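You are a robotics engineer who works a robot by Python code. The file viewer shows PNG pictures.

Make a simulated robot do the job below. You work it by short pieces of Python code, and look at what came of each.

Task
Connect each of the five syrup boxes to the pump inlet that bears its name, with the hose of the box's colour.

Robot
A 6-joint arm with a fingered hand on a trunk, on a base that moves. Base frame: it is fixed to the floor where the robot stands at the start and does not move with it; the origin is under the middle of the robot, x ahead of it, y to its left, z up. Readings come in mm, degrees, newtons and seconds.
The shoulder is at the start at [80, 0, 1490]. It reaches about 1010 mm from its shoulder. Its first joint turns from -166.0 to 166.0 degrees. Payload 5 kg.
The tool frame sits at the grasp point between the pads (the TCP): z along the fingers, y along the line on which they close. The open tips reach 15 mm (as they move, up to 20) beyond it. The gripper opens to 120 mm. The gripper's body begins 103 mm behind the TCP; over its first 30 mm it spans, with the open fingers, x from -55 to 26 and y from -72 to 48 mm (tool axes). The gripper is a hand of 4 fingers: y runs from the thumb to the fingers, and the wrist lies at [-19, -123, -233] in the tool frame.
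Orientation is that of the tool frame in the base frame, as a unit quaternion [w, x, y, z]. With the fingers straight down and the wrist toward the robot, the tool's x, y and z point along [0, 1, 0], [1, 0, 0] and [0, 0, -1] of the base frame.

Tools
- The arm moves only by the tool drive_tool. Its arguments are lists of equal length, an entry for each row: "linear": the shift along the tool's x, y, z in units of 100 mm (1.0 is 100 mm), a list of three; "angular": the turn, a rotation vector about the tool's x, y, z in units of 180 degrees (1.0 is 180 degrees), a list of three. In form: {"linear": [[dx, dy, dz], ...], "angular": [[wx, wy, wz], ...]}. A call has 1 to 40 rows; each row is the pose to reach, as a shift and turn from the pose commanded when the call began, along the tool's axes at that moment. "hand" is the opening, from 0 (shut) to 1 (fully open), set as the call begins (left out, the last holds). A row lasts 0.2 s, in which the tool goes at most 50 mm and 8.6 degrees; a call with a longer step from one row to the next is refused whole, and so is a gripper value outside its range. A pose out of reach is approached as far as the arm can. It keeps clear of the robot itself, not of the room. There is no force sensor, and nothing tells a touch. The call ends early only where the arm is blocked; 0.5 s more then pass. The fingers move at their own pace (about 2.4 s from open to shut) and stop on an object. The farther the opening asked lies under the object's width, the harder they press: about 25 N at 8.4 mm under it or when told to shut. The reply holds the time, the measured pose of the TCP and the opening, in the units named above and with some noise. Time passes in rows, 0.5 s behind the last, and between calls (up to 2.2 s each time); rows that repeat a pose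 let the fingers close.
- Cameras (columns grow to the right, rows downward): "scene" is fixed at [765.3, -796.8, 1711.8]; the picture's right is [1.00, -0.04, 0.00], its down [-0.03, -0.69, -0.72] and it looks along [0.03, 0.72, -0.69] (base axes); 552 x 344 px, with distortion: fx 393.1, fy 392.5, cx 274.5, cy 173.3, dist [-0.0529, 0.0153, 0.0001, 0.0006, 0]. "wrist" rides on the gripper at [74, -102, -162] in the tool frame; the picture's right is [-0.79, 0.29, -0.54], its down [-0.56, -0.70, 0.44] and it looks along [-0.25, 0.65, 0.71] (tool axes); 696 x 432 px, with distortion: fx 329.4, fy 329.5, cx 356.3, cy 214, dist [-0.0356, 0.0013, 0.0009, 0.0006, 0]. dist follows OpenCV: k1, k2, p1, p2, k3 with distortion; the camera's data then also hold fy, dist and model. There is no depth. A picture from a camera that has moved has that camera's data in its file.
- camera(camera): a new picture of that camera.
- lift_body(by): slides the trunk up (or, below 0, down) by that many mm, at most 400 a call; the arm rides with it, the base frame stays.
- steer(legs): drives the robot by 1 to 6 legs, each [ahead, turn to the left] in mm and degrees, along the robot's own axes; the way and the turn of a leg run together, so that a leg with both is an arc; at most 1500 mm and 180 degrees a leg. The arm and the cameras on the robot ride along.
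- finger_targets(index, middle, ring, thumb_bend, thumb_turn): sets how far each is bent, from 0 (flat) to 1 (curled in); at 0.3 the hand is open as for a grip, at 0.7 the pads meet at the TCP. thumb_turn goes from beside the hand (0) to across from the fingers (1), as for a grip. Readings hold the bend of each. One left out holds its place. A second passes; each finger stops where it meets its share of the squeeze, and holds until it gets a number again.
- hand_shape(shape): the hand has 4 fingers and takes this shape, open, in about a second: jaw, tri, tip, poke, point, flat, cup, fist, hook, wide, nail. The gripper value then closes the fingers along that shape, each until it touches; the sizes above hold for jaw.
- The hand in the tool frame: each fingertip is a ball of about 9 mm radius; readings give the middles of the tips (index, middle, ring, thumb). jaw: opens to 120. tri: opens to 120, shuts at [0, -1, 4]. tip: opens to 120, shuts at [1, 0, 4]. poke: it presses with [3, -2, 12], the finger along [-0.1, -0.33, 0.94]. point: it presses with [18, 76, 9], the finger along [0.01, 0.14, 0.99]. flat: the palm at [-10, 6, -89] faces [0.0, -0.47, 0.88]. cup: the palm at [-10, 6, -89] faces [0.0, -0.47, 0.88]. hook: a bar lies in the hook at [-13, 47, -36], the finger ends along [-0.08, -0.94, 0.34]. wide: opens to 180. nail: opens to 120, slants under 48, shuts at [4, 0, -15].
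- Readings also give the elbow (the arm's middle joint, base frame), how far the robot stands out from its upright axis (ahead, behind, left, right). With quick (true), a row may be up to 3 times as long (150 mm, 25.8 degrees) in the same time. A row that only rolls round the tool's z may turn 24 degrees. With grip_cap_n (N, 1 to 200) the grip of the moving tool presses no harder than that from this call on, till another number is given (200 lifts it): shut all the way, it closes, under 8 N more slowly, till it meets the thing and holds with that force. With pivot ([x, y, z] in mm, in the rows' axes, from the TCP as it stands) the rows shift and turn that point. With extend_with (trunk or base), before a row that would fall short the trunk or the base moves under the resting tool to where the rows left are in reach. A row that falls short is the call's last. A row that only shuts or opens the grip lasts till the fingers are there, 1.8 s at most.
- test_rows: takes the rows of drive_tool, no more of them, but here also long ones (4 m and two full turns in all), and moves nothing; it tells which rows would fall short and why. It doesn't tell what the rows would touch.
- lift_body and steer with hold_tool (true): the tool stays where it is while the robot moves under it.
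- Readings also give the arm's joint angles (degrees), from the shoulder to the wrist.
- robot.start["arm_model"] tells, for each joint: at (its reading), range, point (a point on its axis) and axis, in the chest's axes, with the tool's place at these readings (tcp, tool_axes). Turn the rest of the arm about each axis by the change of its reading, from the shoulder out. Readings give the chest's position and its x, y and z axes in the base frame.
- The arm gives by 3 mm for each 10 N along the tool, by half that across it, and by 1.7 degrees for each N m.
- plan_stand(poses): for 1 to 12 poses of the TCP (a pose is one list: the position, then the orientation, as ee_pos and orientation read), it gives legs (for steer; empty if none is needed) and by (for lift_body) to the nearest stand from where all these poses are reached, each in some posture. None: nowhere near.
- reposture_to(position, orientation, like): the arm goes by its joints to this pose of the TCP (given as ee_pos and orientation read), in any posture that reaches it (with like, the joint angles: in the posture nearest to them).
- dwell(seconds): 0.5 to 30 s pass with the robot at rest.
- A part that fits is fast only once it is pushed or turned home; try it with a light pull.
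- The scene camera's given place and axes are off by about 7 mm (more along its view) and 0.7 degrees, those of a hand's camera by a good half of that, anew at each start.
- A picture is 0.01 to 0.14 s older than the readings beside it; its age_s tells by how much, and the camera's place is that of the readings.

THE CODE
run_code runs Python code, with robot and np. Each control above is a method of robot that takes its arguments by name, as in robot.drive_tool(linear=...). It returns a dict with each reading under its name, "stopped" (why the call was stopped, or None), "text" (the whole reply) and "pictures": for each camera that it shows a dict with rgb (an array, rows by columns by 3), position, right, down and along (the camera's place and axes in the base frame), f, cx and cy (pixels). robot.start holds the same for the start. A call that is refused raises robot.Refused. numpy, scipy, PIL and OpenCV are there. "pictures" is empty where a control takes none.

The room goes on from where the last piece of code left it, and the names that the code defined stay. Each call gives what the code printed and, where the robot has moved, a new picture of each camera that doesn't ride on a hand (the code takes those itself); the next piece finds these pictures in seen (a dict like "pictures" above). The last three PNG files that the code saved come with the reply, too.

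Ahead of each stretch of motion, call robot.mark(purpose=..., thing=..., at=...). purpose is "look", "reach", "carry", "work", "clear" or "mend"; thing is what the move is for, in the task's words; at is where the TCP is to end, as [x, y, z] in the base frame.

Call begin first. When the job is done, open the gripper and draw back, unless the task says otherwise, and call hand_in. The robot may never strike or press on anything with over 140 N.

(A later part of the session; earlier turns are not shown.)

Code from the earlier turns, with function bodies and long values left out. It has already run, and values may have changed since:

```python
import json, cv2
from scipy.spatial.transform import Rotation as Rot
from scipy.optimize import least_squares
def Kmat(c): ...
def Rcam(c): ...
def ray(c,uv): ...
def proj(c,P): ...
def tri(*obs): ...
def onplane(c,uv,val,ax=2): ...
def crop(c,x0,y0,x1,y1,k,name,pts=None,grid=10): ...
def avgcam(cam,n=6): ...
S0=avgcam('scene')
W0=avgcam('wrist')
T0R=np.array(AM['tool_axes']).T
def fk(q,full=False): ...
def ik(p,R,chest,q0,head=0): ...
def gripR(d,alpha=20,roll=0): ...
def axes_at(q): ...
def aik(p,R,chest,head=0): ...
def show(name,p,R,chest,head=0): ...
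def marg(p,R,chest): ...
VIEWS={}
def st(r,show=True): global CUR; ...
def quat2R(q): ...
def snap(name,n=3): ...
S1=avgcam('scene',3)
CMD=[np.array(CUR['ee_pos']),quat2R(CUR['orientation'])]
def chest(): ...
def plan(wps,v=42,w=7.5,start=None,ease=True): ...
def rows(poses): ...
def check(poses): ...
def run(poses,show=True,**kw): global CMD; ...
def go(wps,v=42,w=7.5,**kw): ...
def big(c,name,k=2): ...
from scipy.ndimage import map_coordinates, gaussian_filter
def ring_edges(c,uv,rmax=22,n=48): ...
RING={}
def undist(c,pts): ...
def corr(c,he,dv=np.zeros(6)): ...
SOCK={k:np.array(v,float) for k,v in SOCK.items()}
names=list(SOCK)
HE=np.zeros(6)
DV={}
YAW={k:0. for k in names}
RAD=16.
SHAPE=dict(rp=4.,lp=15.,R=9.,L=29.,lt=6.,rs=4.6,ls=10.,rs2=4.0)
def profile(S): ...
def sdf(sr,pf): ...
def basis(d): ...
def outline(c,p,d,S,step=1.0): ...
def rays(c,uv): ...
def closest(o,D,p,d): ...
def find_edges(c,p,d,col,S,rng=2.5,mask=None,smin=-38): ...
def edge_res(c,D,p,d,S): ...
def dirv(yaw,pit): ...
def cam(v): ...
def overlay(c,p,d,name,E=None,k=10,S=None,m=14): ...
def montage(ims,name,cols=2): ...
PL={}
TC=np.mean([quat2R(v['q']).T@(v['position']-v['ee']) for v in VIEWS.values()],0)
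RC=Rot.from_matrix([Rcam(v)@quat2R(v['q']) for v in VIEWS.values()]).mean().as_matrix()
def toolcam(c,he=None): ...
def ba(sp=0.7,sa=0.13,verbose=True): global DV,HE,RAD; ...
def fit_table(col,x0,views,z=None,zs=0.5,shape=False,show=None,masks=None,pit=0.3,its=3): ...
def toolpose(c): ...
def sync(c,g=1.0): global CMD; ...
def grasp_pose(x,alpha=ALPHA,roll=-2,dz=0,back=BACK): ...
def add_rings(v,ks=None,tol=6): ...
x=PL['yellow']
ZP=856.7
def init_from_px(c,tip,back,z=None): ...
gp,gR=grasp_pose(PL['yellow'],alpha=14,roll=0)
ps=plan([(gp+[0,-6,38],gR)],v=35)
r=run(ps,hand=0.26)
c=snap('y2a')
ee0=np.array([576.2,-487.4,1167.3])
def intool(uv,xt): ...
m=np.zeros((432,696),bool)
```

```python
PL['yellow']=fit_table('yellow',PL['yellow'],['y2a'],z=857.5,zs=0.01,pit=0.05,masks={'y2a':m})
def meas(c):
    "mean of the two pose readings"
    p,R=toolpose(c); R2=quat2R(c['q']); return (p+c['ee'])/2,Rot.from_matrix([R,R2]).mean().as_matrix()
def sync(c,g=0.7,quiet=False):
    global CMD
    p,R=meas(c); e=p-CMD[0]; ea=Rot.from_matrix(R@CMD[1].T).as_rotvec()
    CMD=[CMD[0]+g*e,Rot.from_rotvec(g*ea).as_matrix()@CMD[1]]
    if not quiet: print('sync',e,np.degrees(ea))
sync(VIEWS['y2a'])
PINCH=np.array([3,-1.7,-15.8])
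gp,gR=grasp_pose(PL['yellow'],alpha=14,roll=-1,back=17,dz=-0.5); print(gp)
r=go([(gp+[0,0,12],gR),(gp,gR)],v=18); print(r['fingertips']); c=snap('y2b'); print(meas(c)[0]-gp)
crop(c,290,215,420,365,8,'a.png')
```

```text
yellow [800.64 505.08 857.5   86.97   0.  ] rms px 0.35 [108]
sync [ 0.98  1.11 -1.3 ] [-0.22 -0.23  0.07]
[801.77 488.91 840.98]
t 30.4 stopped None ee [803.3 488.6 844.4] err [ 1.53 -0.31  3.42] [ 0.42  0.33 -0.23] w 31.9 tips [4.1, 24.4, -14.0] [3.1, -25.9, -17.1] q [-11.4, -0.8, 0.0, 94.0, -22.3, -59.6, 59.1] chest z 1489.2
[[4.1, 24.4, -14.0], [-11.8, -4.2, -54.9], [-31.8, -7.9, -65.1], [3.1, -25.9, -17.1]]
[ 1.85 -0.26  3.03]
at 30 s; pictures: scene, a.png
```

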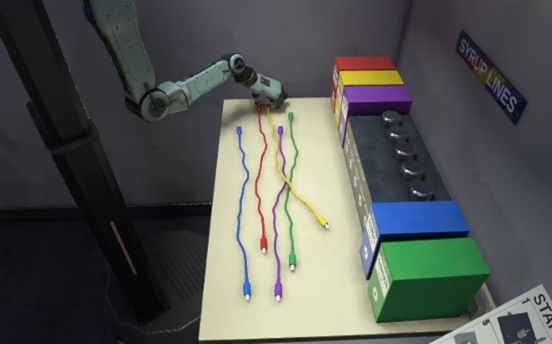

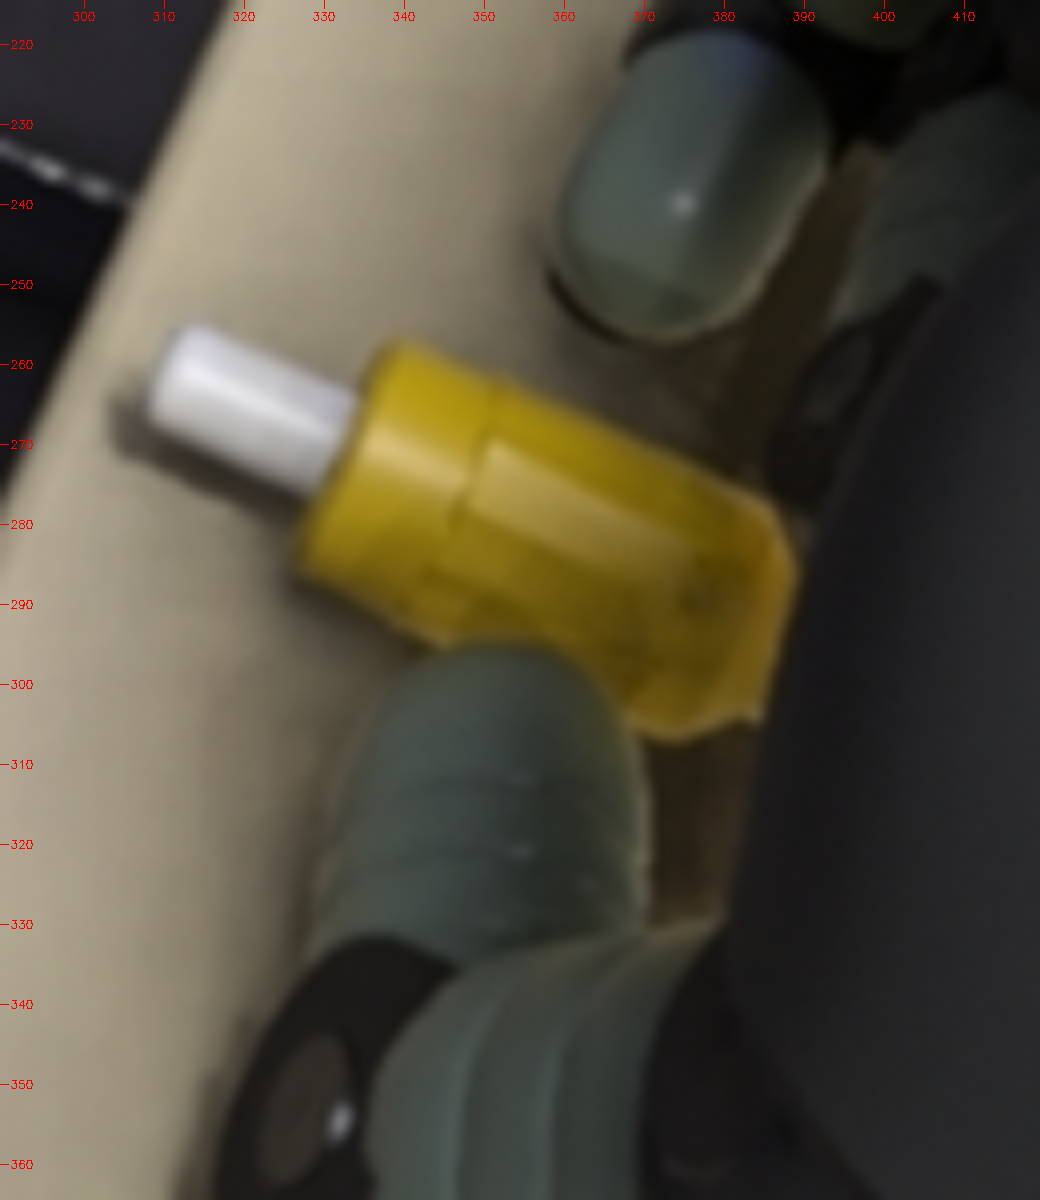

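```python
r=run([tuple(CMD)],hand=0.0,grip_cap_n=7); print(r['fingertips'],r['bend']); c=snap('y2c')
crop(c,290,215,420,365,8,'a.png')
```

```text
t 31.1 stopped None ee [803.  488.9 844.3] err [ 1.23 -0.01  3.32] [ 0.42  0.33 -0.23] w 21.4 tips [5.2, 16.7, -15.1] [4.3, -20.6, -16.7] q [-11.4, -0.8, 0.0, 94.0, -22.3, -59.6, 59.1] chest z 1489.1
[[5.2, 16.7, -15.1], [-11.8, -4.2, -54.9], [-31.8, -7.9, -65.1], [4.3, -20.6, -16.7]] [0.73, 0.93, 0.95, 0.48, 1.0]
at 32 s; pictures: scene, a.png
```

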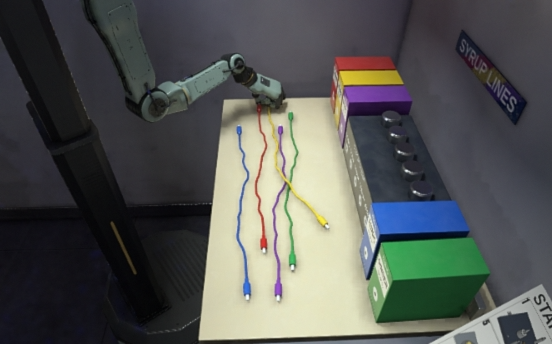

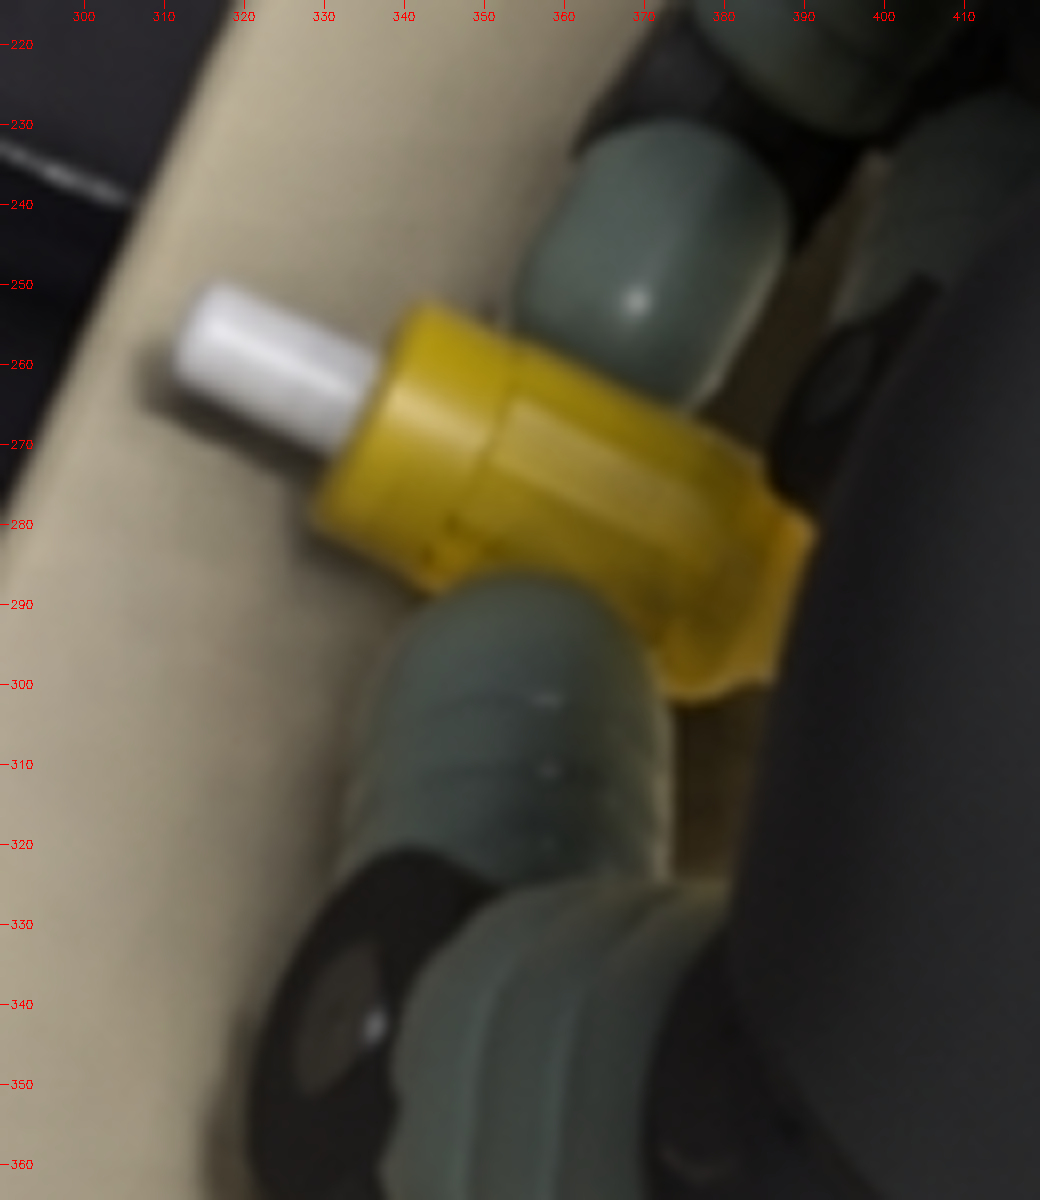

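```python
robot.mark(purpose='carry',thing='yellow hose, far plug to the LEMON box',at=[1020,347,888])
p0,R0=CMD
ps=[(p0+[0,0,1],R0),(p0+[0,0,4],R0),(p0+[0,0,12],R0)]
ps+=plan([(p0+[10,-15,45],gripR(dirv(78,0),14,0)),((870,400,915),gripR(dirv(40,0),14,0))],v=25,start=ps[-1]); check(ps)
r=run(ps,grip_cap_n=15); print(r['fingertips'],r['bend']); c=snap('y2d'); add_rings('y2d')
crop(c,290,215,420,365,8,'a.png'); big(c,'b.png')
```

```text
11 rows; q min [-12.  -1.  94. -38. -91.  59.] max [ -8.   8. 101. -23. -60.  92.] end [ -8.   8.  96. -38. -91.  92.]
t 34.3 stopped None ee [871.6 397.9 914.3] err [ 1.6 -2.1 -0.7] [0.26 0.03 0.11] w 10.8 tips [4.5, 12.6, -14.3] [2.9, -19.4, -17.2] q [-7.9, 8.1, 0.0, 95.9, -37.3, -91.1, 91.7] chest z 1489.2
[[4.5, 12.6, -14.3], [-11.3, -3.2, -68.9], [-33.3, -3.9, -77.7], [2.9, -19.4, -17.2]] [0.74, 1.0, 1.0, 0.48, 1.0]
 ring y2d COLA off [ 2.82 -1.17] 48 [ 0.02 -0.38  0.05]
 ring y2d LEMON off [ 1.9  -1.33] 48 [ 0.29 -0.16  0.05]
 ring y2d BERRY off [ 1.68 -1.4 ] 48 [0.45 0.08 0.05]
 ring y2d pTONIC off [ 1.71 -1.44] 48 [ 0.33 -0.19  0.06]
 ring y2d pCOLA off [ 1.71 -1.5 ] 48 [ 0.39 -0.13  0.06]
 ring y2d pGINGER off [ 1.65 -1.52] 48 [ 0.55 -0.38  0.09]
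at 35 s; pictures: scene, a.png, b.png
```

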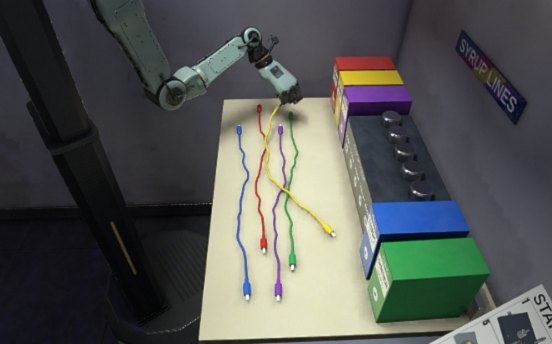

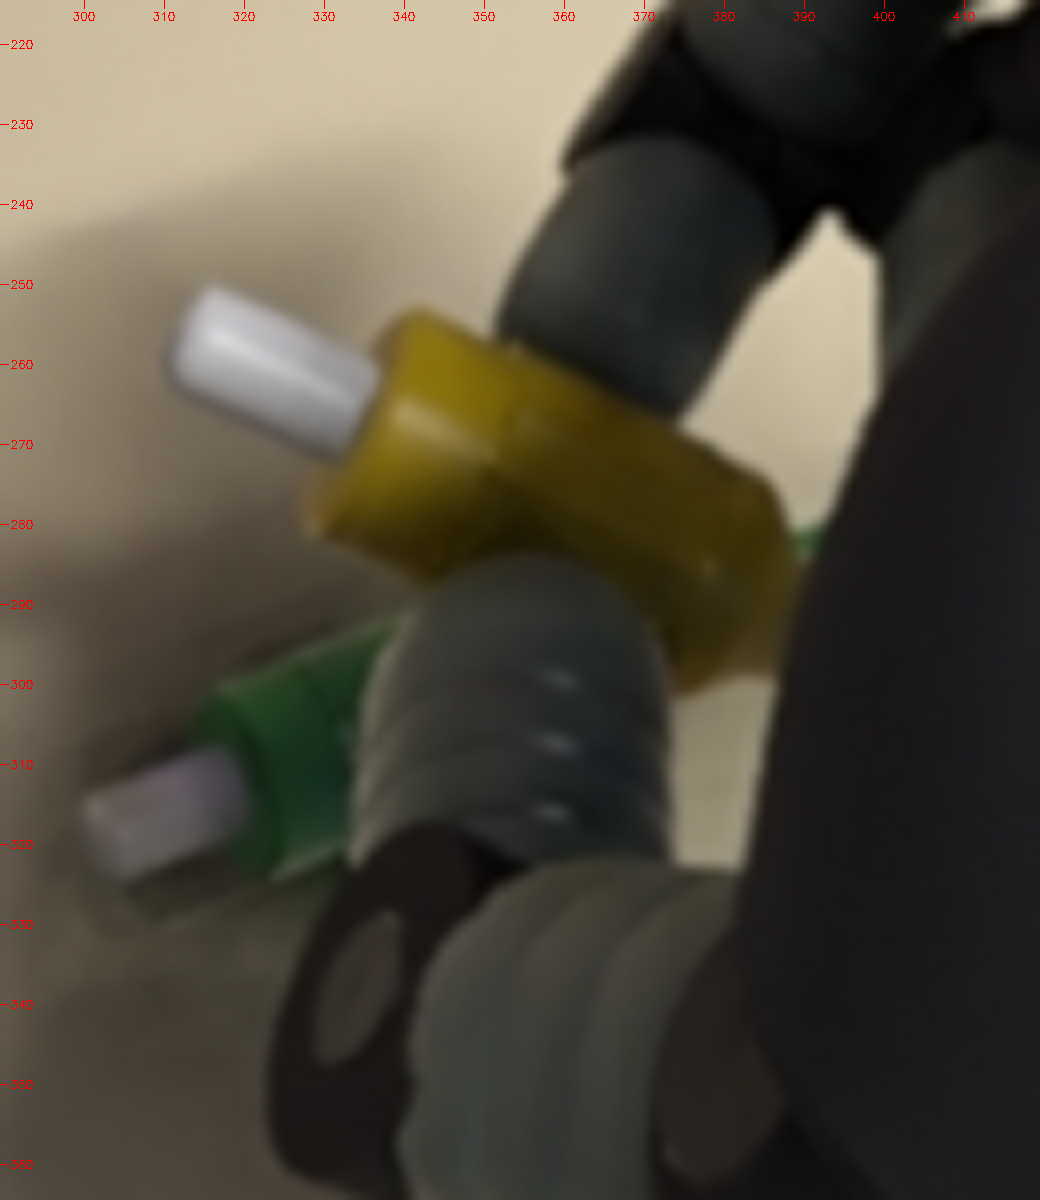

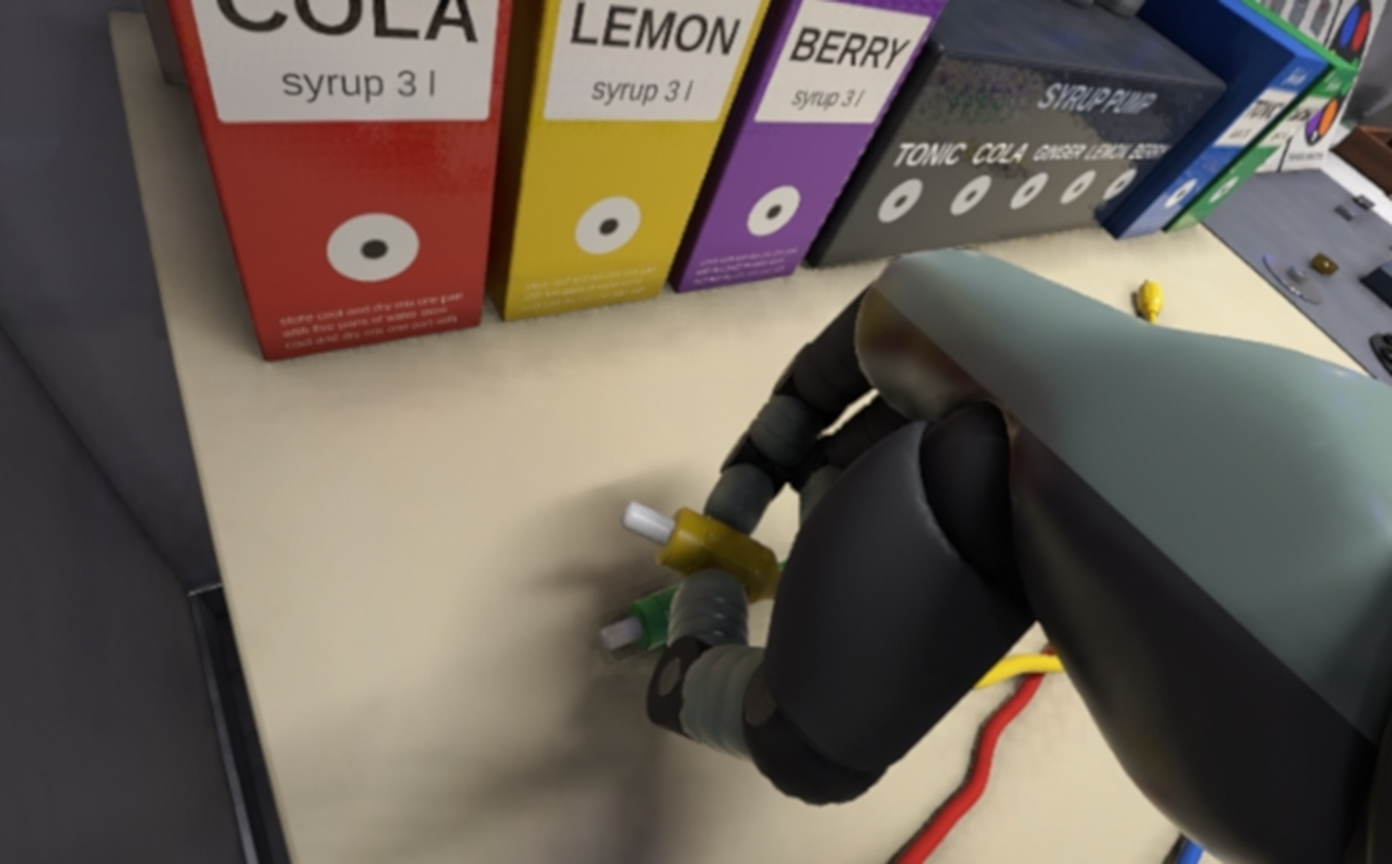

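```python
for v in ('y2b','y2c'): add_rings(v,['COLA'])
# use the mean of both pose readings for each view
def usemean(v):
    c=VIEWS[v]
    if c.get('mean'): return
    p,R=meas(c); c['position']=p+R@TC; c['right'],c['down'],c['along']=RC@R.T; c['mean']=True; c['ee']=p; q=Rot.from_matrix(R).as_quat(); c['q']=q[[3,0,1,2]]
for v in VIEWS: usemean(v)
ba(sp=0.7,sa=0.15,verbose=2)
x=fit_table('yellow',PL['yellow'],['y1g','y2a','y2b'],pit=0.05,masks={'y2a':m})
for v in ('y2b','y2c'):
    xx=fit_table('yellow',x+[2*(v=='y2c'),0,0,0,0],[v],pit=0.05); 
    c=cam(v); tc=toolcam(c); M=Rcam(tc).T@Rcam(c); f=lambda P:tc['position']+M@(P-c['position'])
    print(v,'size-based: plug mid in tool',f(xx[:3]-17*dirv(*xx[3:])),'dir',M@dirv(*xx[3:]))
```

```text
ring y2b COLA off [ 0.17 -0.2 ] 48 [ 0.2  -0.06  0.06]
 ring y2c COLA off [0.21 0.35] 48 [ 0.11 -0.1   0.06]
cost 34.7 n 613 HE [ 3.21 -0.76 -2.07  0.52  0.06  0.4 ] sd [0.65 0.77 1.31 0.09 0.08 0.08] rad 16.34
COLA     [1041.16  446.59  903.58] -0.7 sd [0.84 0.61 1.32 0.19]
LEMON    [1039.42  346.46  903.62] -0.8 sd [0.8  0.61 1.29 0.23]
BERRY    [1037.66  246.56  903.72] -1.0 sd [0.82 0.63 1.3  0.34]
pTONIC   [1036.    141.51  903.63] -0.9 sd [0.91 0.66 1.34 0.11]
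pCOLA    [1034.8    66.5   903.64] -0.9 sd [0.98 0.67 1.34 0.11]
pGINGER  [1033.59   -8.5   903.64] -0.9 sd [1.06 0.69 1.35 0.11]
pLEMON   [1032.35  -83.52  903.63] -0.9 sd [1.15 0.71 1.35 0.11]
pBERRY   [1031.1  -158.55  903.63] -0.9 sd [1.24 0.75 1.35 0.11]
TONIC    [1010.11 -257.12  904.16] 0.6 sd [1.6  0.81 1.51 0.9 ]
GINGER   [1008.21 -369.    903.78] 1.0 sd [1.71 0.83 1.49 1.04]
y1c [ 0.05 -0.41 -0.38  0.02  0.03  0.  ]
y1e [ 0.11 -0.1  -0.16  0.03  0.   -0.  ]
y1f [-0.01  0.08  0.1   0.03 -0.02  0.01]
y1g [ 0.01  0.07  0.2   0.03 -0.    0.  ]
y2a [ 0.09  0.2   0.11 -0.07  0.02  0.02]
y2b [ 0.    0.07  0.3  -0.04 -0.02  0.  ]
y2c [-0.07  0.02  0.19 -0.02 -0.03 -0.01]
y2d [-0.17  0.17 -0.73  0.01 -0.16  0.08]
yellow [799.25 504.65 858.36  86.81   0.  ] rms px 0.63 [126, 106, 175]
yellow [797.68 504.83 860.41  87.27   0.  ] rms px 0.55 [175]
y2b size-based: plug mid in tool [  3.07  -6.53 -16.57] dir [ 0.97 -0.01  0.25]
yellow [800.94 504.82 860.19  85.79   0.01] rms px 0.59 [159]
y2c size-based: plug mid in tool [  2.9   -3.4  -16.85] dir [0.97 0.02 0.25]
at 35 s; pictures: none, as the robot has not moved
```

```python
from scipy.ndimage import binary_dilation
def polymask(*polys):
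    m=np.zeros((432,696),np.uint8)
    for p in polys: cv2.fillPoly(m,[np.array(p,np.int32)],1)
    return m>0
THUMBSIDE=[(381,268),(400,240),(460,240),(460,360),(376,360),(378,300)]
M_OPEN=polymask(THUMBSIDE,[(338,292),(352,289),(372,296),(376,340),(325,340)])
M_HELD=polymask(THUMBSIDE,[(339,284),(355,279),(372,285),(380,340),(325,340)])
M_Y1B=polymask([(369,280),(400,240),(460,240),(460,360),(330,360),(340,308),(364,308)])
M_Y1A=polymask([(366,280),(400,240),(460,240),(460,360),(310,360),(319,312),(340,309),(366,308)])
sets={'yA':('yellow',np.array([923.5,350.2,858.4,93.7,0]),{'w3':None,'w4':None,'y1a':M_Y1A,'y1b':M_Y1B}),
'yB':('yellow',x,{'y1g':None,'y2a':m,'y2b':M_OPEN}),
'g':('green',PL['green']+[-1,-.5,1,0,0],{'w4':None,'y1a':None,'y1b':None,'y1e':None}),
'p':('purple',PL['purple']+[-1,-.5,2,0,0],{'w3':None,'w4':None})}
X={k:np.array(s[1]) for k,s in sets.items()}; keys=['rp','lp','R','L','lt','rs']; obs=[(k,v) for k,s in sets.items() for v in s[2]]; sh=np.zeros((len(obs),2)); BIAS=np.zeros(2)
for it in range(2):
    cs={o:cam(o[1]) for o in obs}; E={}
    for i,o in enumerate(obs):
        c=dict(cs[o]); c['cx']+=sh[i,0]; c['cy']+=sh[i,1]; E[o]=find_edges(c,X[o[0]][:3],dirv(*X[o[0]][3:]),sets[o[0]][0],SHAPE,rng=3,mask=sets[o[0]][2][o[1]])
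    D={o:rays(cs[o],E[o][:,:2]) for o in obs}; Rs={o:Rcam(cs[o]) for o in obs}
    def f(p):
        S=dict(SHAPE); S.update(zip(keys,p[:6])); out=[]; s=p[9+3*len(sets):].reshape(-1,2)
        for i,o in enumerate(obs):
            j=list(sets).index(o[0]); q=p[9+3*j:12+3*j]; Dd=D[o]-(s[i]@Rs[o][:2])/329.4*(D[o]@Rs[o][2])[:,None]; Dd/=np.linalg.norm(Dd,axis=1)[:,None]
            out.append((edge_res(cs[o],Dd,np.r_[q[:2],p[8]],dirv(q[2],0),S)-np.where(E[o][:,2]>0,p[6],p[7]))/0.6)
        return np.concatenate(out+[s.ravel()/0.5])
    r=least_squares(f,np.r_[[SHAPE[k] for k in keys],BIAS,X['yA'][2],np.concatenate([X[k][[0,1,3]] for k in sets]),sh.ravel()],loss='soft_l1',max_nfev=12); p=r.x
    SHAPE.update(zip(keys,p[:6])); BIAS=p[6:8]; sh=p[9+3*len(sets):].reshape(-1,2)
    for j,k in enumerate(sets): X[k]=np.array([p[9+3*j],p[10+3*j],p[8],p[11+3*j],0])
print(SHAPE,BIAS,X,np.std(r.fun)*.6); print([(o,s) for o,s in zip(obs,sh)])
ims=[]
for o in (('yB','y2b'),('yA','y1b'),('g','y1b'),('yB','y2a')):
    c=dict(cs[o]); s=sh[obs.index(o)]; c['cx']+=s[0]; c['cy']+=s[1]; ims.append(overlay(c,X[o[0]][:3],dirv(*X[o[0]][3:]),None,E[o],k=8,m=6))
montage(ims,'a.png')
```

```text
{'rp': np.float64(4.204017333726428), 'lp': np.float64(14.25664333835583), 'R': np.float64(8.928421718308343), 'L': np.float64(28.238259750707883), 'lt': np.float64(5.172217840304564), 'rs': np.float64(5.212822424927486), 'ls': 10.0, 'rs2': 4.0} [-0.37 -0.99] {'yA': array([923.72, 350.73, 858.29,  93.61,   0.  ]), 'yB': array([799.05, 505.03, 858.29,  87.13,   0.  ]), 'g': array([878.17, 403.59, 858.29,  85.69,   0.  ]), 'p': array([834.7 , 321.5 , 858.29,  85.97,   0.  ])} 0.28608282582577255
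[(('yA', 'w3'), array([ 0.13, -0.18])), (('yA', 'w4'), array([0.11, 0.04])), (('yA', 'y1a'), array([-0.11,  0.14])), (('yA', 'y1b'), array([0.05, 0.  ])), (('yB', 'y1g'), array([-0.09,  0.06])), (('yB', 'y2a'), array([ 0.19, -1.11])), (('yB', 'y2b'), array([0.08, 0.15])), (('g', 'w4'), array([-0.  ,  0.01])), (('g', 'y1a'), array([-0.05,  0.22])), (('g', 'y1b'), array([0.37, 0.  ])), (('g', 'y1e'), array([-0.21, -0.22])), (('p', 'w3'), array([ 0.1 , -0.01])), (('p', 'w4'), array([-0.16,  0.23]))]
at 35 s; pictures: a.png
```

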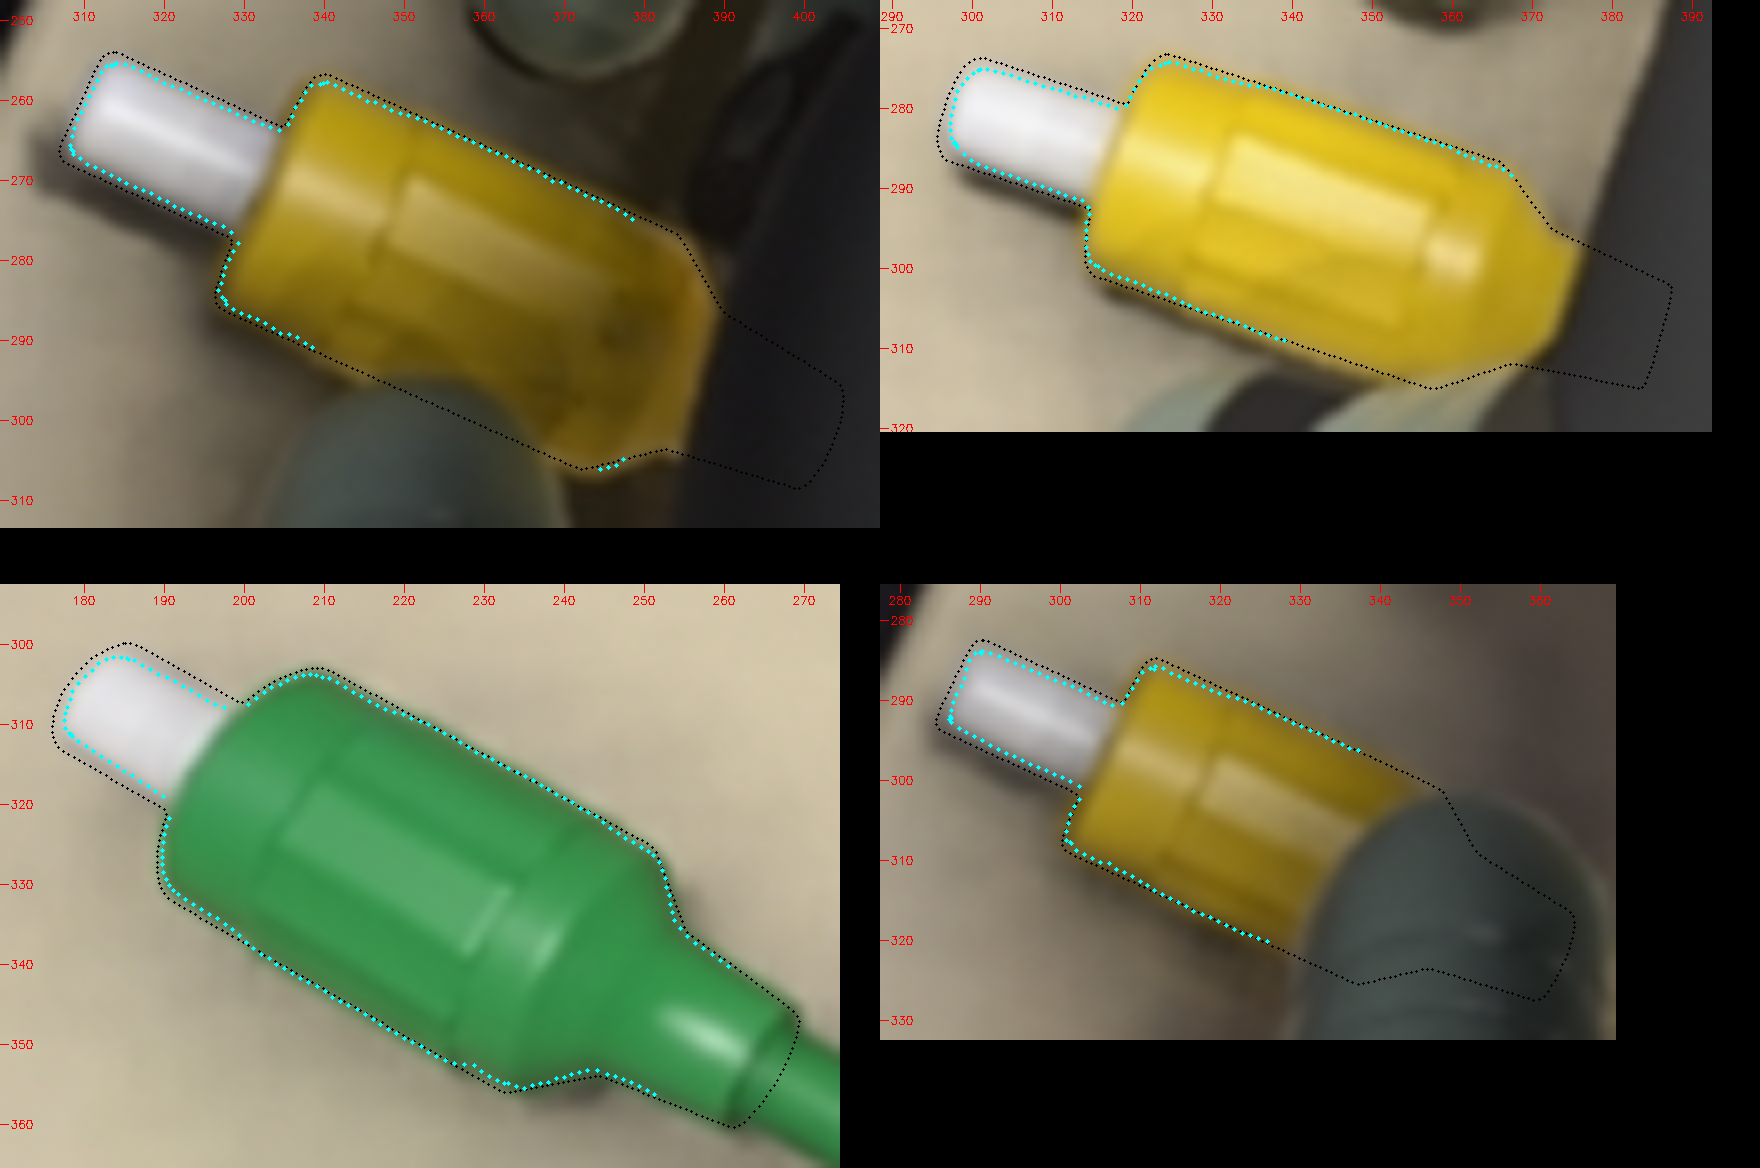

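```python
SHAPE.update(rp=4.0,lp=14.1,R=9.0,L=28.2,lt=5.2,rs=5.2); BIAS=np.array([-0.45,-0.75]); ZP=858.4
def eres(c,D,E,p,d): return edge_res(c,D,p,d,SHAPE)-np.where(E[:,2]>0,BIAS[0],BIAS[1])
def fit_table(col,x0,views,z=None,zs=0.3,show=None,masks=None,pit=0.05,its=3,rng0=5,cams=None):
    x=np.array(x0,float); cs=cams or {v:cam(v) for v in views}
    for it in range(its):
        E={v:find_edges(cs[v],x[:3],dirv(*x[3:]),col,SHAPE,rng=(rng0 if it==0 else 2.5),mask=(masks or {}).get(v)) for v in views}; D={v:rays(cs[v],E[v][:,:2]) for v in views if len(E[v])}
        rob=lambda e:np.sign(e)*np.sqrt(2*(np.sqrt(1+e*e)-1))
        f=lambda q:np.concatenate([rob(eres(cs[v],D[v],E[v],q[:3],dirv(*q[3:]))/0.5)*0.4 for v in D]+[[q[4]/pit]]+([[(q[2]-z)/zs]] if z else []))
        r=least_squares(f,x); x=r.x
    print(col,x,'rms px',round(np.std(np.concatenate([eres(cs[v],D[v],E[v],x[:3],dirv(*x[3:])) for v in D])),2),[len(e) for e in E.values()])
    if show: montage([overlay(cs[v],x[:3],dirv(*x[3:]),None,E[v],k=7) for v in views],show)
    return x
def to_tool(v,x):
    c=cam(v); tc=toolcam(c); M=Rcam(tc).T@Rcam(c); return tc['position']+M@(x[:3]-c['position']),M@dirv(*x[3:])
def fit_hand(v,col,ref,start=None,show=None,mask=None,sig=(1.5,1.5,0.4,4,3)):
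    "pose (shoulder, direction) of the held plug in the tool frame"
    tc=toolcam(VIEWS[v]); p0,d0=ref; ey=np.array([0,1.,0])-d0[1]*d0; ey/=np.linalg.norm(ey); ez=np.cross(d0,ey); B=np.array([d0,ey,ez]); sig=np.array(sig,float)
    def pose(q):
        d=d0+np.radians(q[3])*ey+np.radians(q[4])*ez; d/=np.linalg.norm(d); return p0-17*d0+q[:3]@B+17*d,d
    q=np.zeros(5) if start is None else np.array(start); rob=lambda e:np.sign(e)*np.sqrt(2*(np.sqrt(1+e*e)-1))
    for it in range(3):
        E=find_edges(tc,*pose(q),col,SHAPE,rng=(5 if it==0 else 2.5),mask=M_HELD if mask is None else mask); D=rays(tc,E[:,:2])
        r=least_squares(lambda q:np.r_[rob(eres(tc,D,E,*pose(q))/0.5)*0.3,q/sig],q); q=r.x
    p,d=pose(q); print(v,'in hand: change along,y,z,yaw,pitch',q,'tip',p+14*d,'dir',d*100,'n',len(E),'rms',round(np.std(eres(tc,D,E,p,d)),2))
    if show: overlay(tc,p,d,show,E,k=9)
    return p,d
xc=fit_table('yellow',X['yB']+[3,0,0,0,0],['y2c'],z=ZP,masks={'y2c':M_HELD}); REF=to_tool('y2c',xc); print(REF)
HELD=fit_hand('y2d','yellow',REF,show='a.png')
# near plugs from the first views
NP={}
for col,tip,back in (('blue',(190.5,218.5),(155,199)),('purple',(221.5,188.5),(191,167)),('green',(190.5,144),(160,121.5)),('red',(128.5,148),(92,125)),('yellow',(258,121),(231,104))):
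    NP[col]=fit_table(col,init_from_px(cam('w0'),tip,back),['w0','w1'],z=ZP,zs=0.2)
for col in ('red','green'): NP[col]=fit_table(col,NP[col],['w0','w1','w2'],z=ZP,zs=0.3)
cor=[(NP[c][:3]-15*dirv(*NP[c][3:]),uv) for c,uv in {'blue':(246.4,288.3),'red':(263.2,242.3),'purple':(277.8,288.8),'green':(292,259.1),'yellow':(346.3,275)}.items()]
cor+=[(X[k][:3]-15*dirv(*X[k][3:]),uv) for k,uv in {'p':(279.8,129.3),'g':(290.2,115.3),'yA':(304.4,123.2)}.items()]
cor+=[(SOCK[k],uv) for k,uv in {'TONIC':(365.2,252.2),'GINGER':(374.7,293.3),'BERRY':(340.8,128),'COLA':(333,96),'LEMON':(336.5,111),'pTONIC':(346.3,147),'pCOLA':(350.5,163),'pGINGER':(354.8,181),'pLEMON':(360,200)}.items()]
r=least_squares(lambda h:np.r_[np.concatenate([(proj(corr(S0,h),P)-uv)/0.4 for P,uv in cor]),h[:3]/8,h[3:]/.7],np.zeros(6),loss='soft_l1'); HS=r.x; print(HS,(r.fun[:-6]*.4).reshape(-1,2).T)
def scam(n=4): return corr(avgcam('scene',n),HS)
```

```text
yellow [802.09 504.94 858.43  86.1   -0.  ] rms px 0.38 [122]
(array([ 19.1 ,  -1.99, -10.85]), array([0.97, 0.01, 0.25]))
y2d in hand: change along,y,z,yaw,pitch [ 0.14 -0.7   0.08  2.06  1.32] tip [32.56 -1.41 -6.57] dir [96.14  4.74 27.1 ] n 119 rms 0.48
blue [ 715.84 -330.28  858.4   -87.45   -0.  ] rms px 0.23 [79, 80]
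purple [ 790.16 -335.56  858.4   -93.52   -0.  ] rms px 0.31 [67, 67]
green [ 830.67 -253.13  858.4   -93.77   -0.  ] rms px 0.32 [65, 66]
red [ 760.03 -198.68  858.4   -89.57   -0.  ] rms px 0.24 [75, 76]
yellow [ 964.72 -306.84  858.41  -85.94   -0.  ] rms px 0.17 [57, 57]
red [ 759.51 -199.08  858.57  -90.06   -0.  ] rms px 0.25 [74, 76, 114]
green [ 830.08 -253.89  858.5   -94.14   -0.  ] rms px 0.31 [61, 64, 93]
[-9.94  5.35 -8.24 -0.12  0.42  0.07] [[-0.04 -0.13  0.07 -0.31  0.32  0.03 -0.03  0.05 -0.03  0.03  0.35 -0.18  0.28  0.02 -0.1   0.04 -0.31]
 [-0.25  0.67 -0.1   0.29  0.16 -0.11  0.08  0.38 -0.15 -0.17 -0.28 -0.57 -0.24  0.73  0.55 -0.14 -0.12]]
at 35 s; pictures: a.png
```

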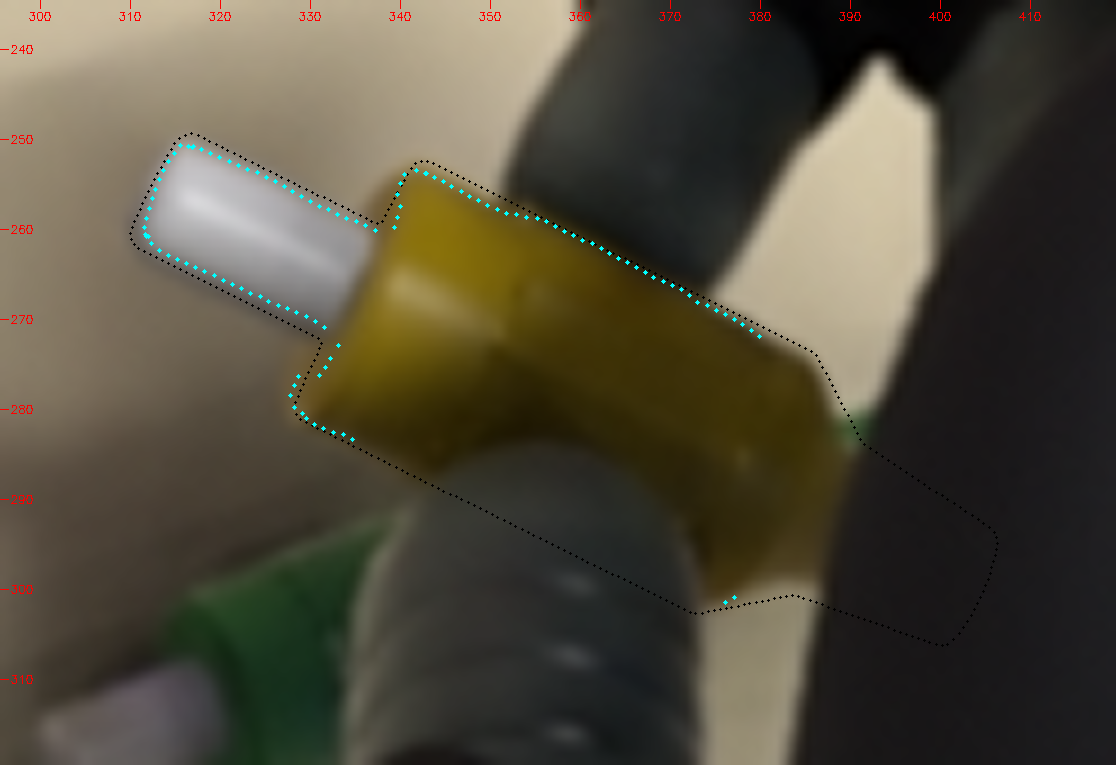

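```python
def normal(k): return dirv(-0.9,0)
def ins_pose(k,held,gap,roll=20,off=(0,0,0)):
    p,d=held; ey=np.array([0,1.,0])-d[1]*d; ey/=np.linalg.norm(ey); B=np.array([d,ey,np.cross(d,ey)])
    n=normal(k); R=gripR(n,0,roll)@B; return SOCK[k]+np.array(off,float)-gap*n-R@(p+14*d),R
def held_world(v,held):
    c=cam(v); tc=toolcam(c); M=Rcam(c).T@Rcam(tc); return c['position']+M@(held[0]-tc['position']),M@held[1]
sync(VIEWS['y2d'])
ps=plan([ins_pose('LEMON',HELD,40)],v=28,w=7); check(ps)
r=run(ps); c=snap('y2e'); add_rings('y2e'); usemean('y2e'); big(c,'b.png')
HELD=fit_hand('y2e','yellow',REF,show='a.png')
s=scam(); p,d=held_world('y2e',HELD); print('tip',p+14*d-SOCK['LEMON'],d)
crop(s,295,70,355,135,16,'c.png',pts=proj(s,[p+14*d,p,SOCK['LEMON']]),grid=5)
```

```text
sync [ 2.24 -1.83  0.57] [0.22 0.   0.13]
8 rows; q min [ -7.   9.  77. -36. -93.  94.] max [  7.  21.  95. -22. -92. 121.] end [  7.  21.  77. -22. -93. 121.]
t 36.7 stopped None ee [970.  349.9 888.2] err [-0.01 -0.19 -0.22] [-0.11  0.05 -0.09] w 10.9 tips [4.5, 12.6, -14.3] [4.0, -18.2, -16.4] q [7.5, 21.5, 0.0, 76.6, -21.9, -92.9, 120.9] chest z 1489.2
 ring y2e LEMON off [4.02 1.35] 45 [-0.25 -1.01  0.15]
y2e in hand: change along,y,z,yaw,pitch [ 0.75 -0.83  0.02 -0.94  0.75] tip [33.29 -3.15 -6.76] dir [96.51 -0.49 26.18] n 122 rms 0.48
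tip [-39.61   1.63   0.77] [1.   0.03 0.03]
at 37 s; pictures: scene, b.png, a.png, c.png
```

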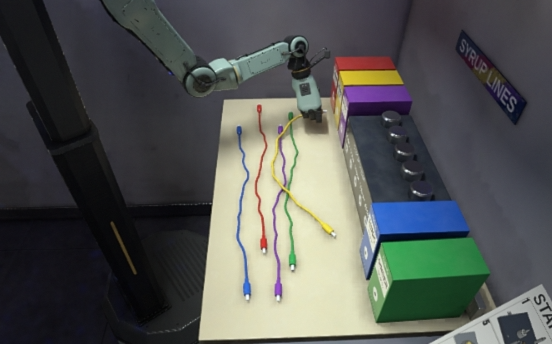

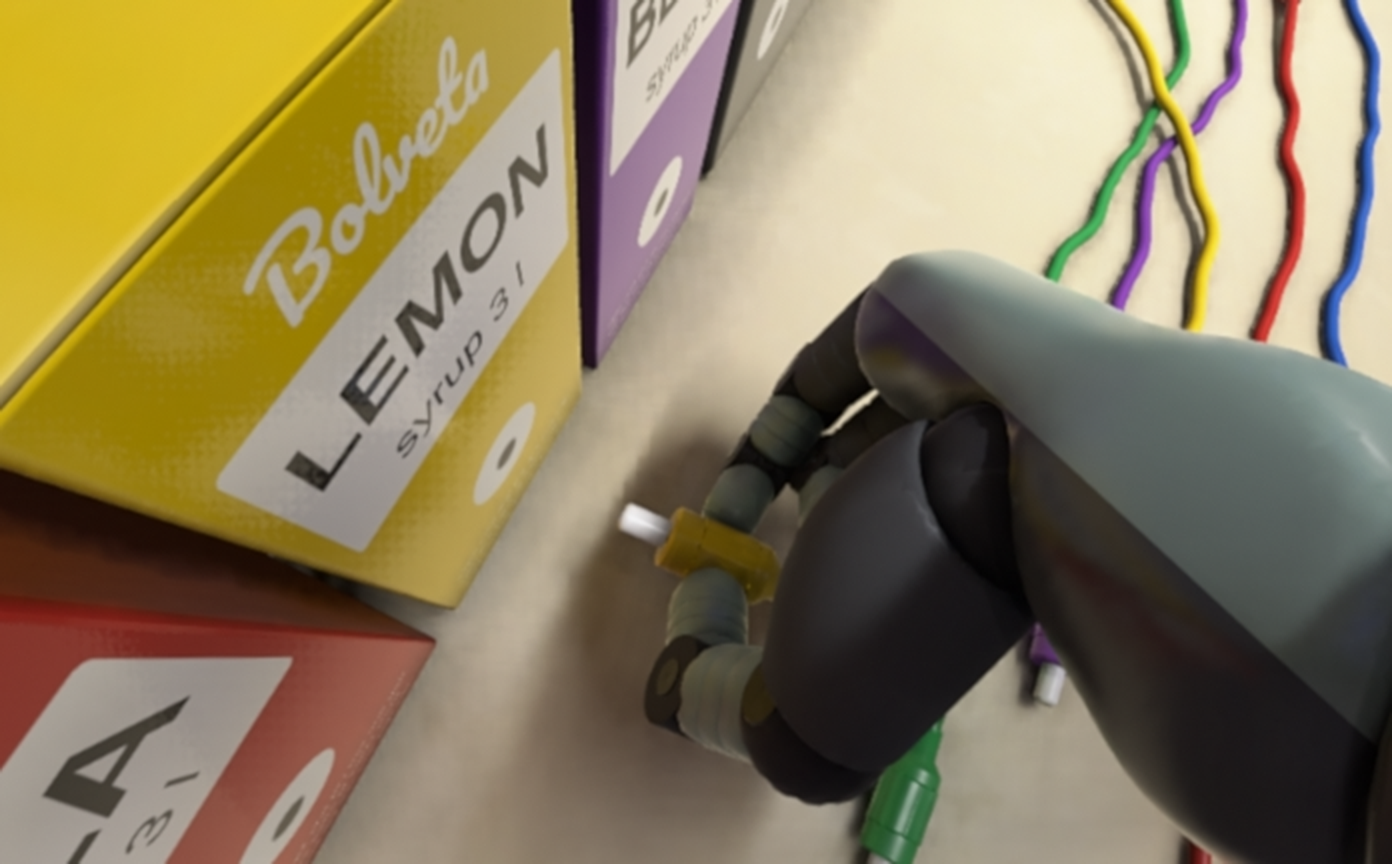

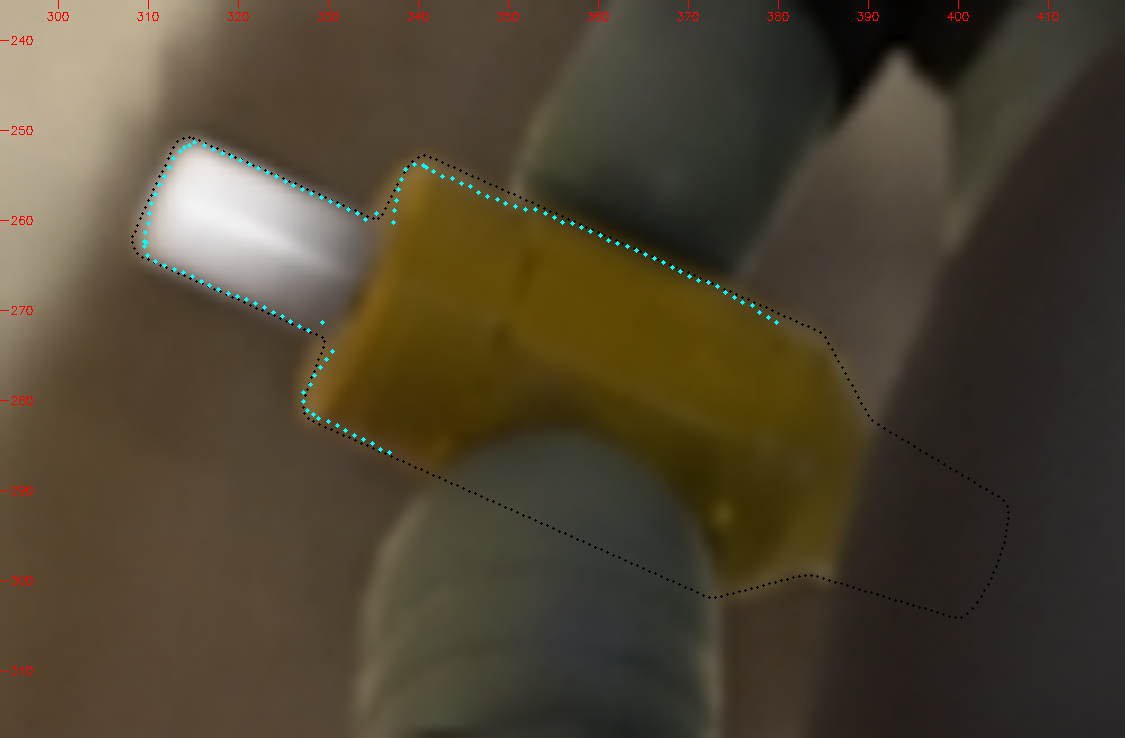

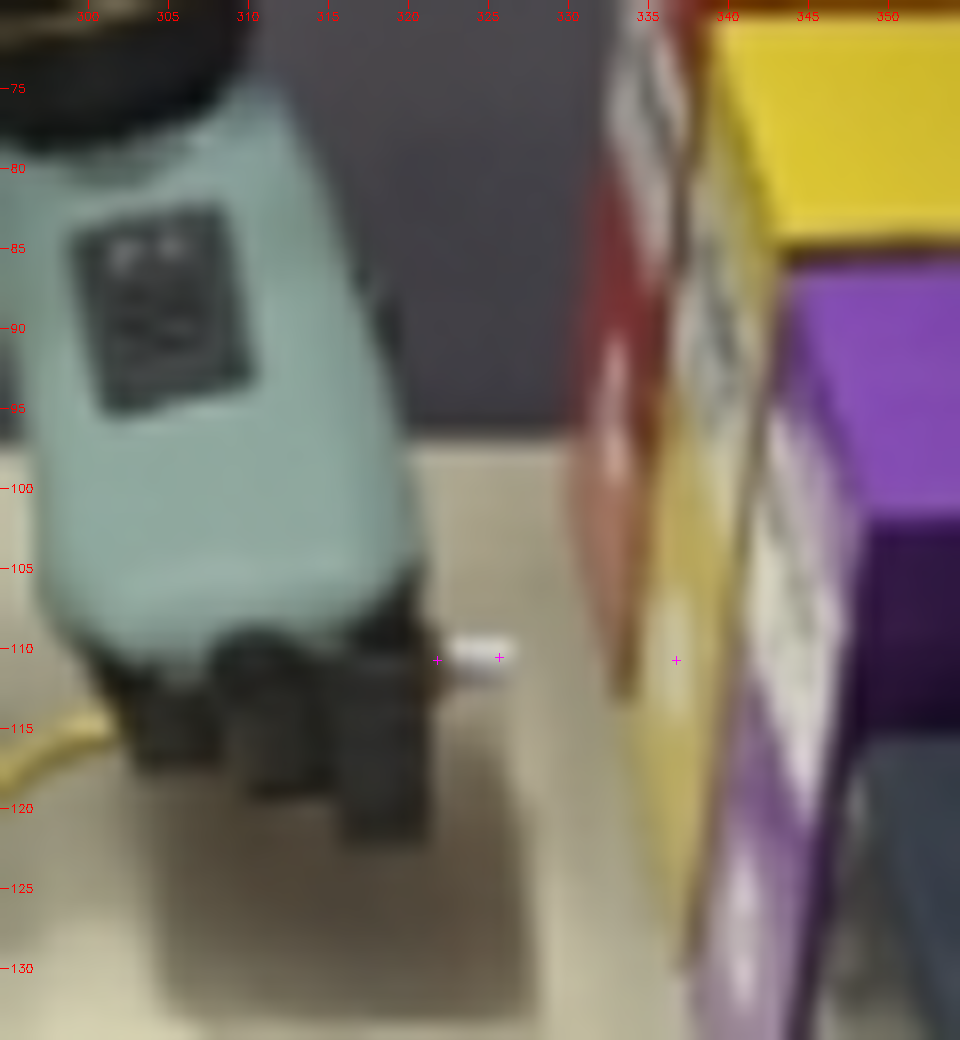

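```python
def ring2(c,k,shift=None,mask=None):
    g=c['rgb'].astype(float).min(2); th=np.arange(48)*np.pi/24; n3=dirv(YAW[k],0); a,b=basis(n3)
    P0=proj(c,SOCK[k]+RAD*(np.outer(np.cos(th),a)+np.outer(np.sin(th),b))); ctr=P0.mean(0)
    t=np.roll(P0,-1,0)-np.roll(P0,1,0); t/=np.linalg.norm(t,axis=1)[:,None]; N=np.c_[-t[:,1],t[:,0]]; N*=np.sign(((P0-ctr)*N).sum(1).mean())
    (cx,cy),(A,B),_=cv2.fitEllipse(P0.astype(np.float32))
    if A<6.5 or P0.min()<4 or P0[:,0].max()>691 or P0[:,1].max()>427: return None
    S=lambda P:map_coordinates(g,[P[...,1],P[...,0]],order=1,mode='nearest')
    gx=np.arange(-7,7.1,.5); G=np.stack(np.meshgrid(gx,gx),-1).reshape(-1,1,2); sc=np.clip(S(P0-1.2*N+G)-S(P0+1.2*N+G),-40,40).mean(1); s=G[np.argmax(sc),0]
    if sc.max()<12: return None
    tt=np.arange(-2.2,2.21,.1)
    for it in range(2):
        pts=[];nn=[];pp=[]
        for q,m in zip(P0+s,N):
            if mask is not None and mask[int(q[1]),int(q[0])]: continue
            v=S(q+tt[:,None]*m); h=v[:20].max(); l=v[-12:].min(); i0=np.argmax(v[:20]); mid=(h+l)/2
            if h-l<15: continue
            j=i0+np.argmax(v[i0:]<mid)
            if j<1: continue
            pts.append(q+m*(tt[j-1]+.1*(v[j-1]-mid)/(v[j-1]-v[j]+1e-9))); nn.append(m); pp.append(q-s)
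        if len(pts)<30: return None
        pts,nn,pp=map(np.array,(pts,nn,pp)); y=((pts-pp)*nn).sum(1); M=np.c_[nn,((pp-ctr)*nn).sum(1),np.ones(len(y))]; w=np.linalg.lstsq(M,y,rcond=None)[0]; e=y-M@w; s=w[:2]
    keep=np.abs(e)<max(0.35,3*np.median(np.abs(e)))
    return ctr+s,pts[keep],s,np.std(e[keep]),A
HAND=polymask([(305,245),(350,235),(385,190),(425,140),(450,120),(500,120),(696,175),(696,432),(320,432)])
def add_rings(v,ks=None,quiet=False):
    c=cam(v); out=[]
    for k in ks or names:
        X=(SOCK[k]-c['position'])@Rcam(c).T
        if X[2]<80 or abs(X[0]/X[2])>1.2 or abs(X[1]/X[2])>0.8 or c['position'][0]>SOCK[k][0]-15: continue
        r=ring2(c,k,mask=HAND)
        if r and r[3]<0.25 and len(r[1])>=36: RING[v,k]=(r[0],r[1]); out.append(f'{k}{r[2].round(1)}/{r[3]:.2f}')
        elif r: out.append(f'({k} no {r[3]:.2f} {len(r[1])})')
    if not quiet: print(' rings',v,' '.join(out))
RING.pop(('y2e','LEMON')); add_rings('y2e'); ba(sp=0.6,sa=0.13,verbose=2)
```

```text
rings y2e LEMON[3.4 1.7]/0.05 BERRY[2.7 1. ]/0.09
cost 45.2 n 643 HE [ 3.03 -1.03 -3.09  0.48  0.04  0.42] sd [0.57 0.68 1.04 0.08 0.07 0.07] rad 16.33
COLA     [1040.3   446.91  904.43] -0.7 sd [0.58 0.49 1.13 0.19]
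LEMON    [1038.58  346.83  904.42] -0.9 sd [0.53 0.47 1.11 0.17]
BERRY    [1036.85  246.84  904.55] -1.2 sd [0.54 0.5  1.12 0.21]
pTONIC   [1035.12  141.82  904.51] -1.0 sd [0.61 0.52 1.16 0.1 ]
pCOLA    [1033.87   66.83  904.51] -1.0 sd [0.67 0.52 1.16 0.1 ]
pGINGER  [1032.6    -8.14  904.52] -1.0 sd [0.74 0.53 1.16 0.09]
pLEMON   [1031.31  -83.12  904.51] -1.0 sd [0.82 0.55 1.16 0.1 ]
pBERRY   [1030.   -158.1   904.51] -1.0 sd [0.91 0.57 1.16 0.1 ]
TONIC    [1008.96 -256.62  905.02] 0.6 sd [1.36 0.64 1.36 0.9 ]
GINGER   [1006.96 -368.41  904.64] 1.0 sd [1.45 0.62 1.33 1.04]
y1e [ 0.02 -0.09 -0.11  0.03 -0.01 -0.  ]
y1f [ 0.08  0.1   0.13  0.01  0.02 -0.01]
y1g [ 0.1   0.09  0.21  0.02  0.03 -0.01]
y2a [ 0.14  0.18  0.08 -0.06  0.03  0.02]
y2b [ 0.05  0.06  0.21 -0.03 -0.01  0.01]
y2c [-0.02  0.01  0.12 -0.01 -0.02 -0.  ]
y2d [ 0.04  0.39 -0.75 -0.01 -0.06  0.05]
y2e [-0.31 -0.35 -0.11 -0.04 -0.15  0.08]
at 37 s; pictures: none, as the robot has not moved
```

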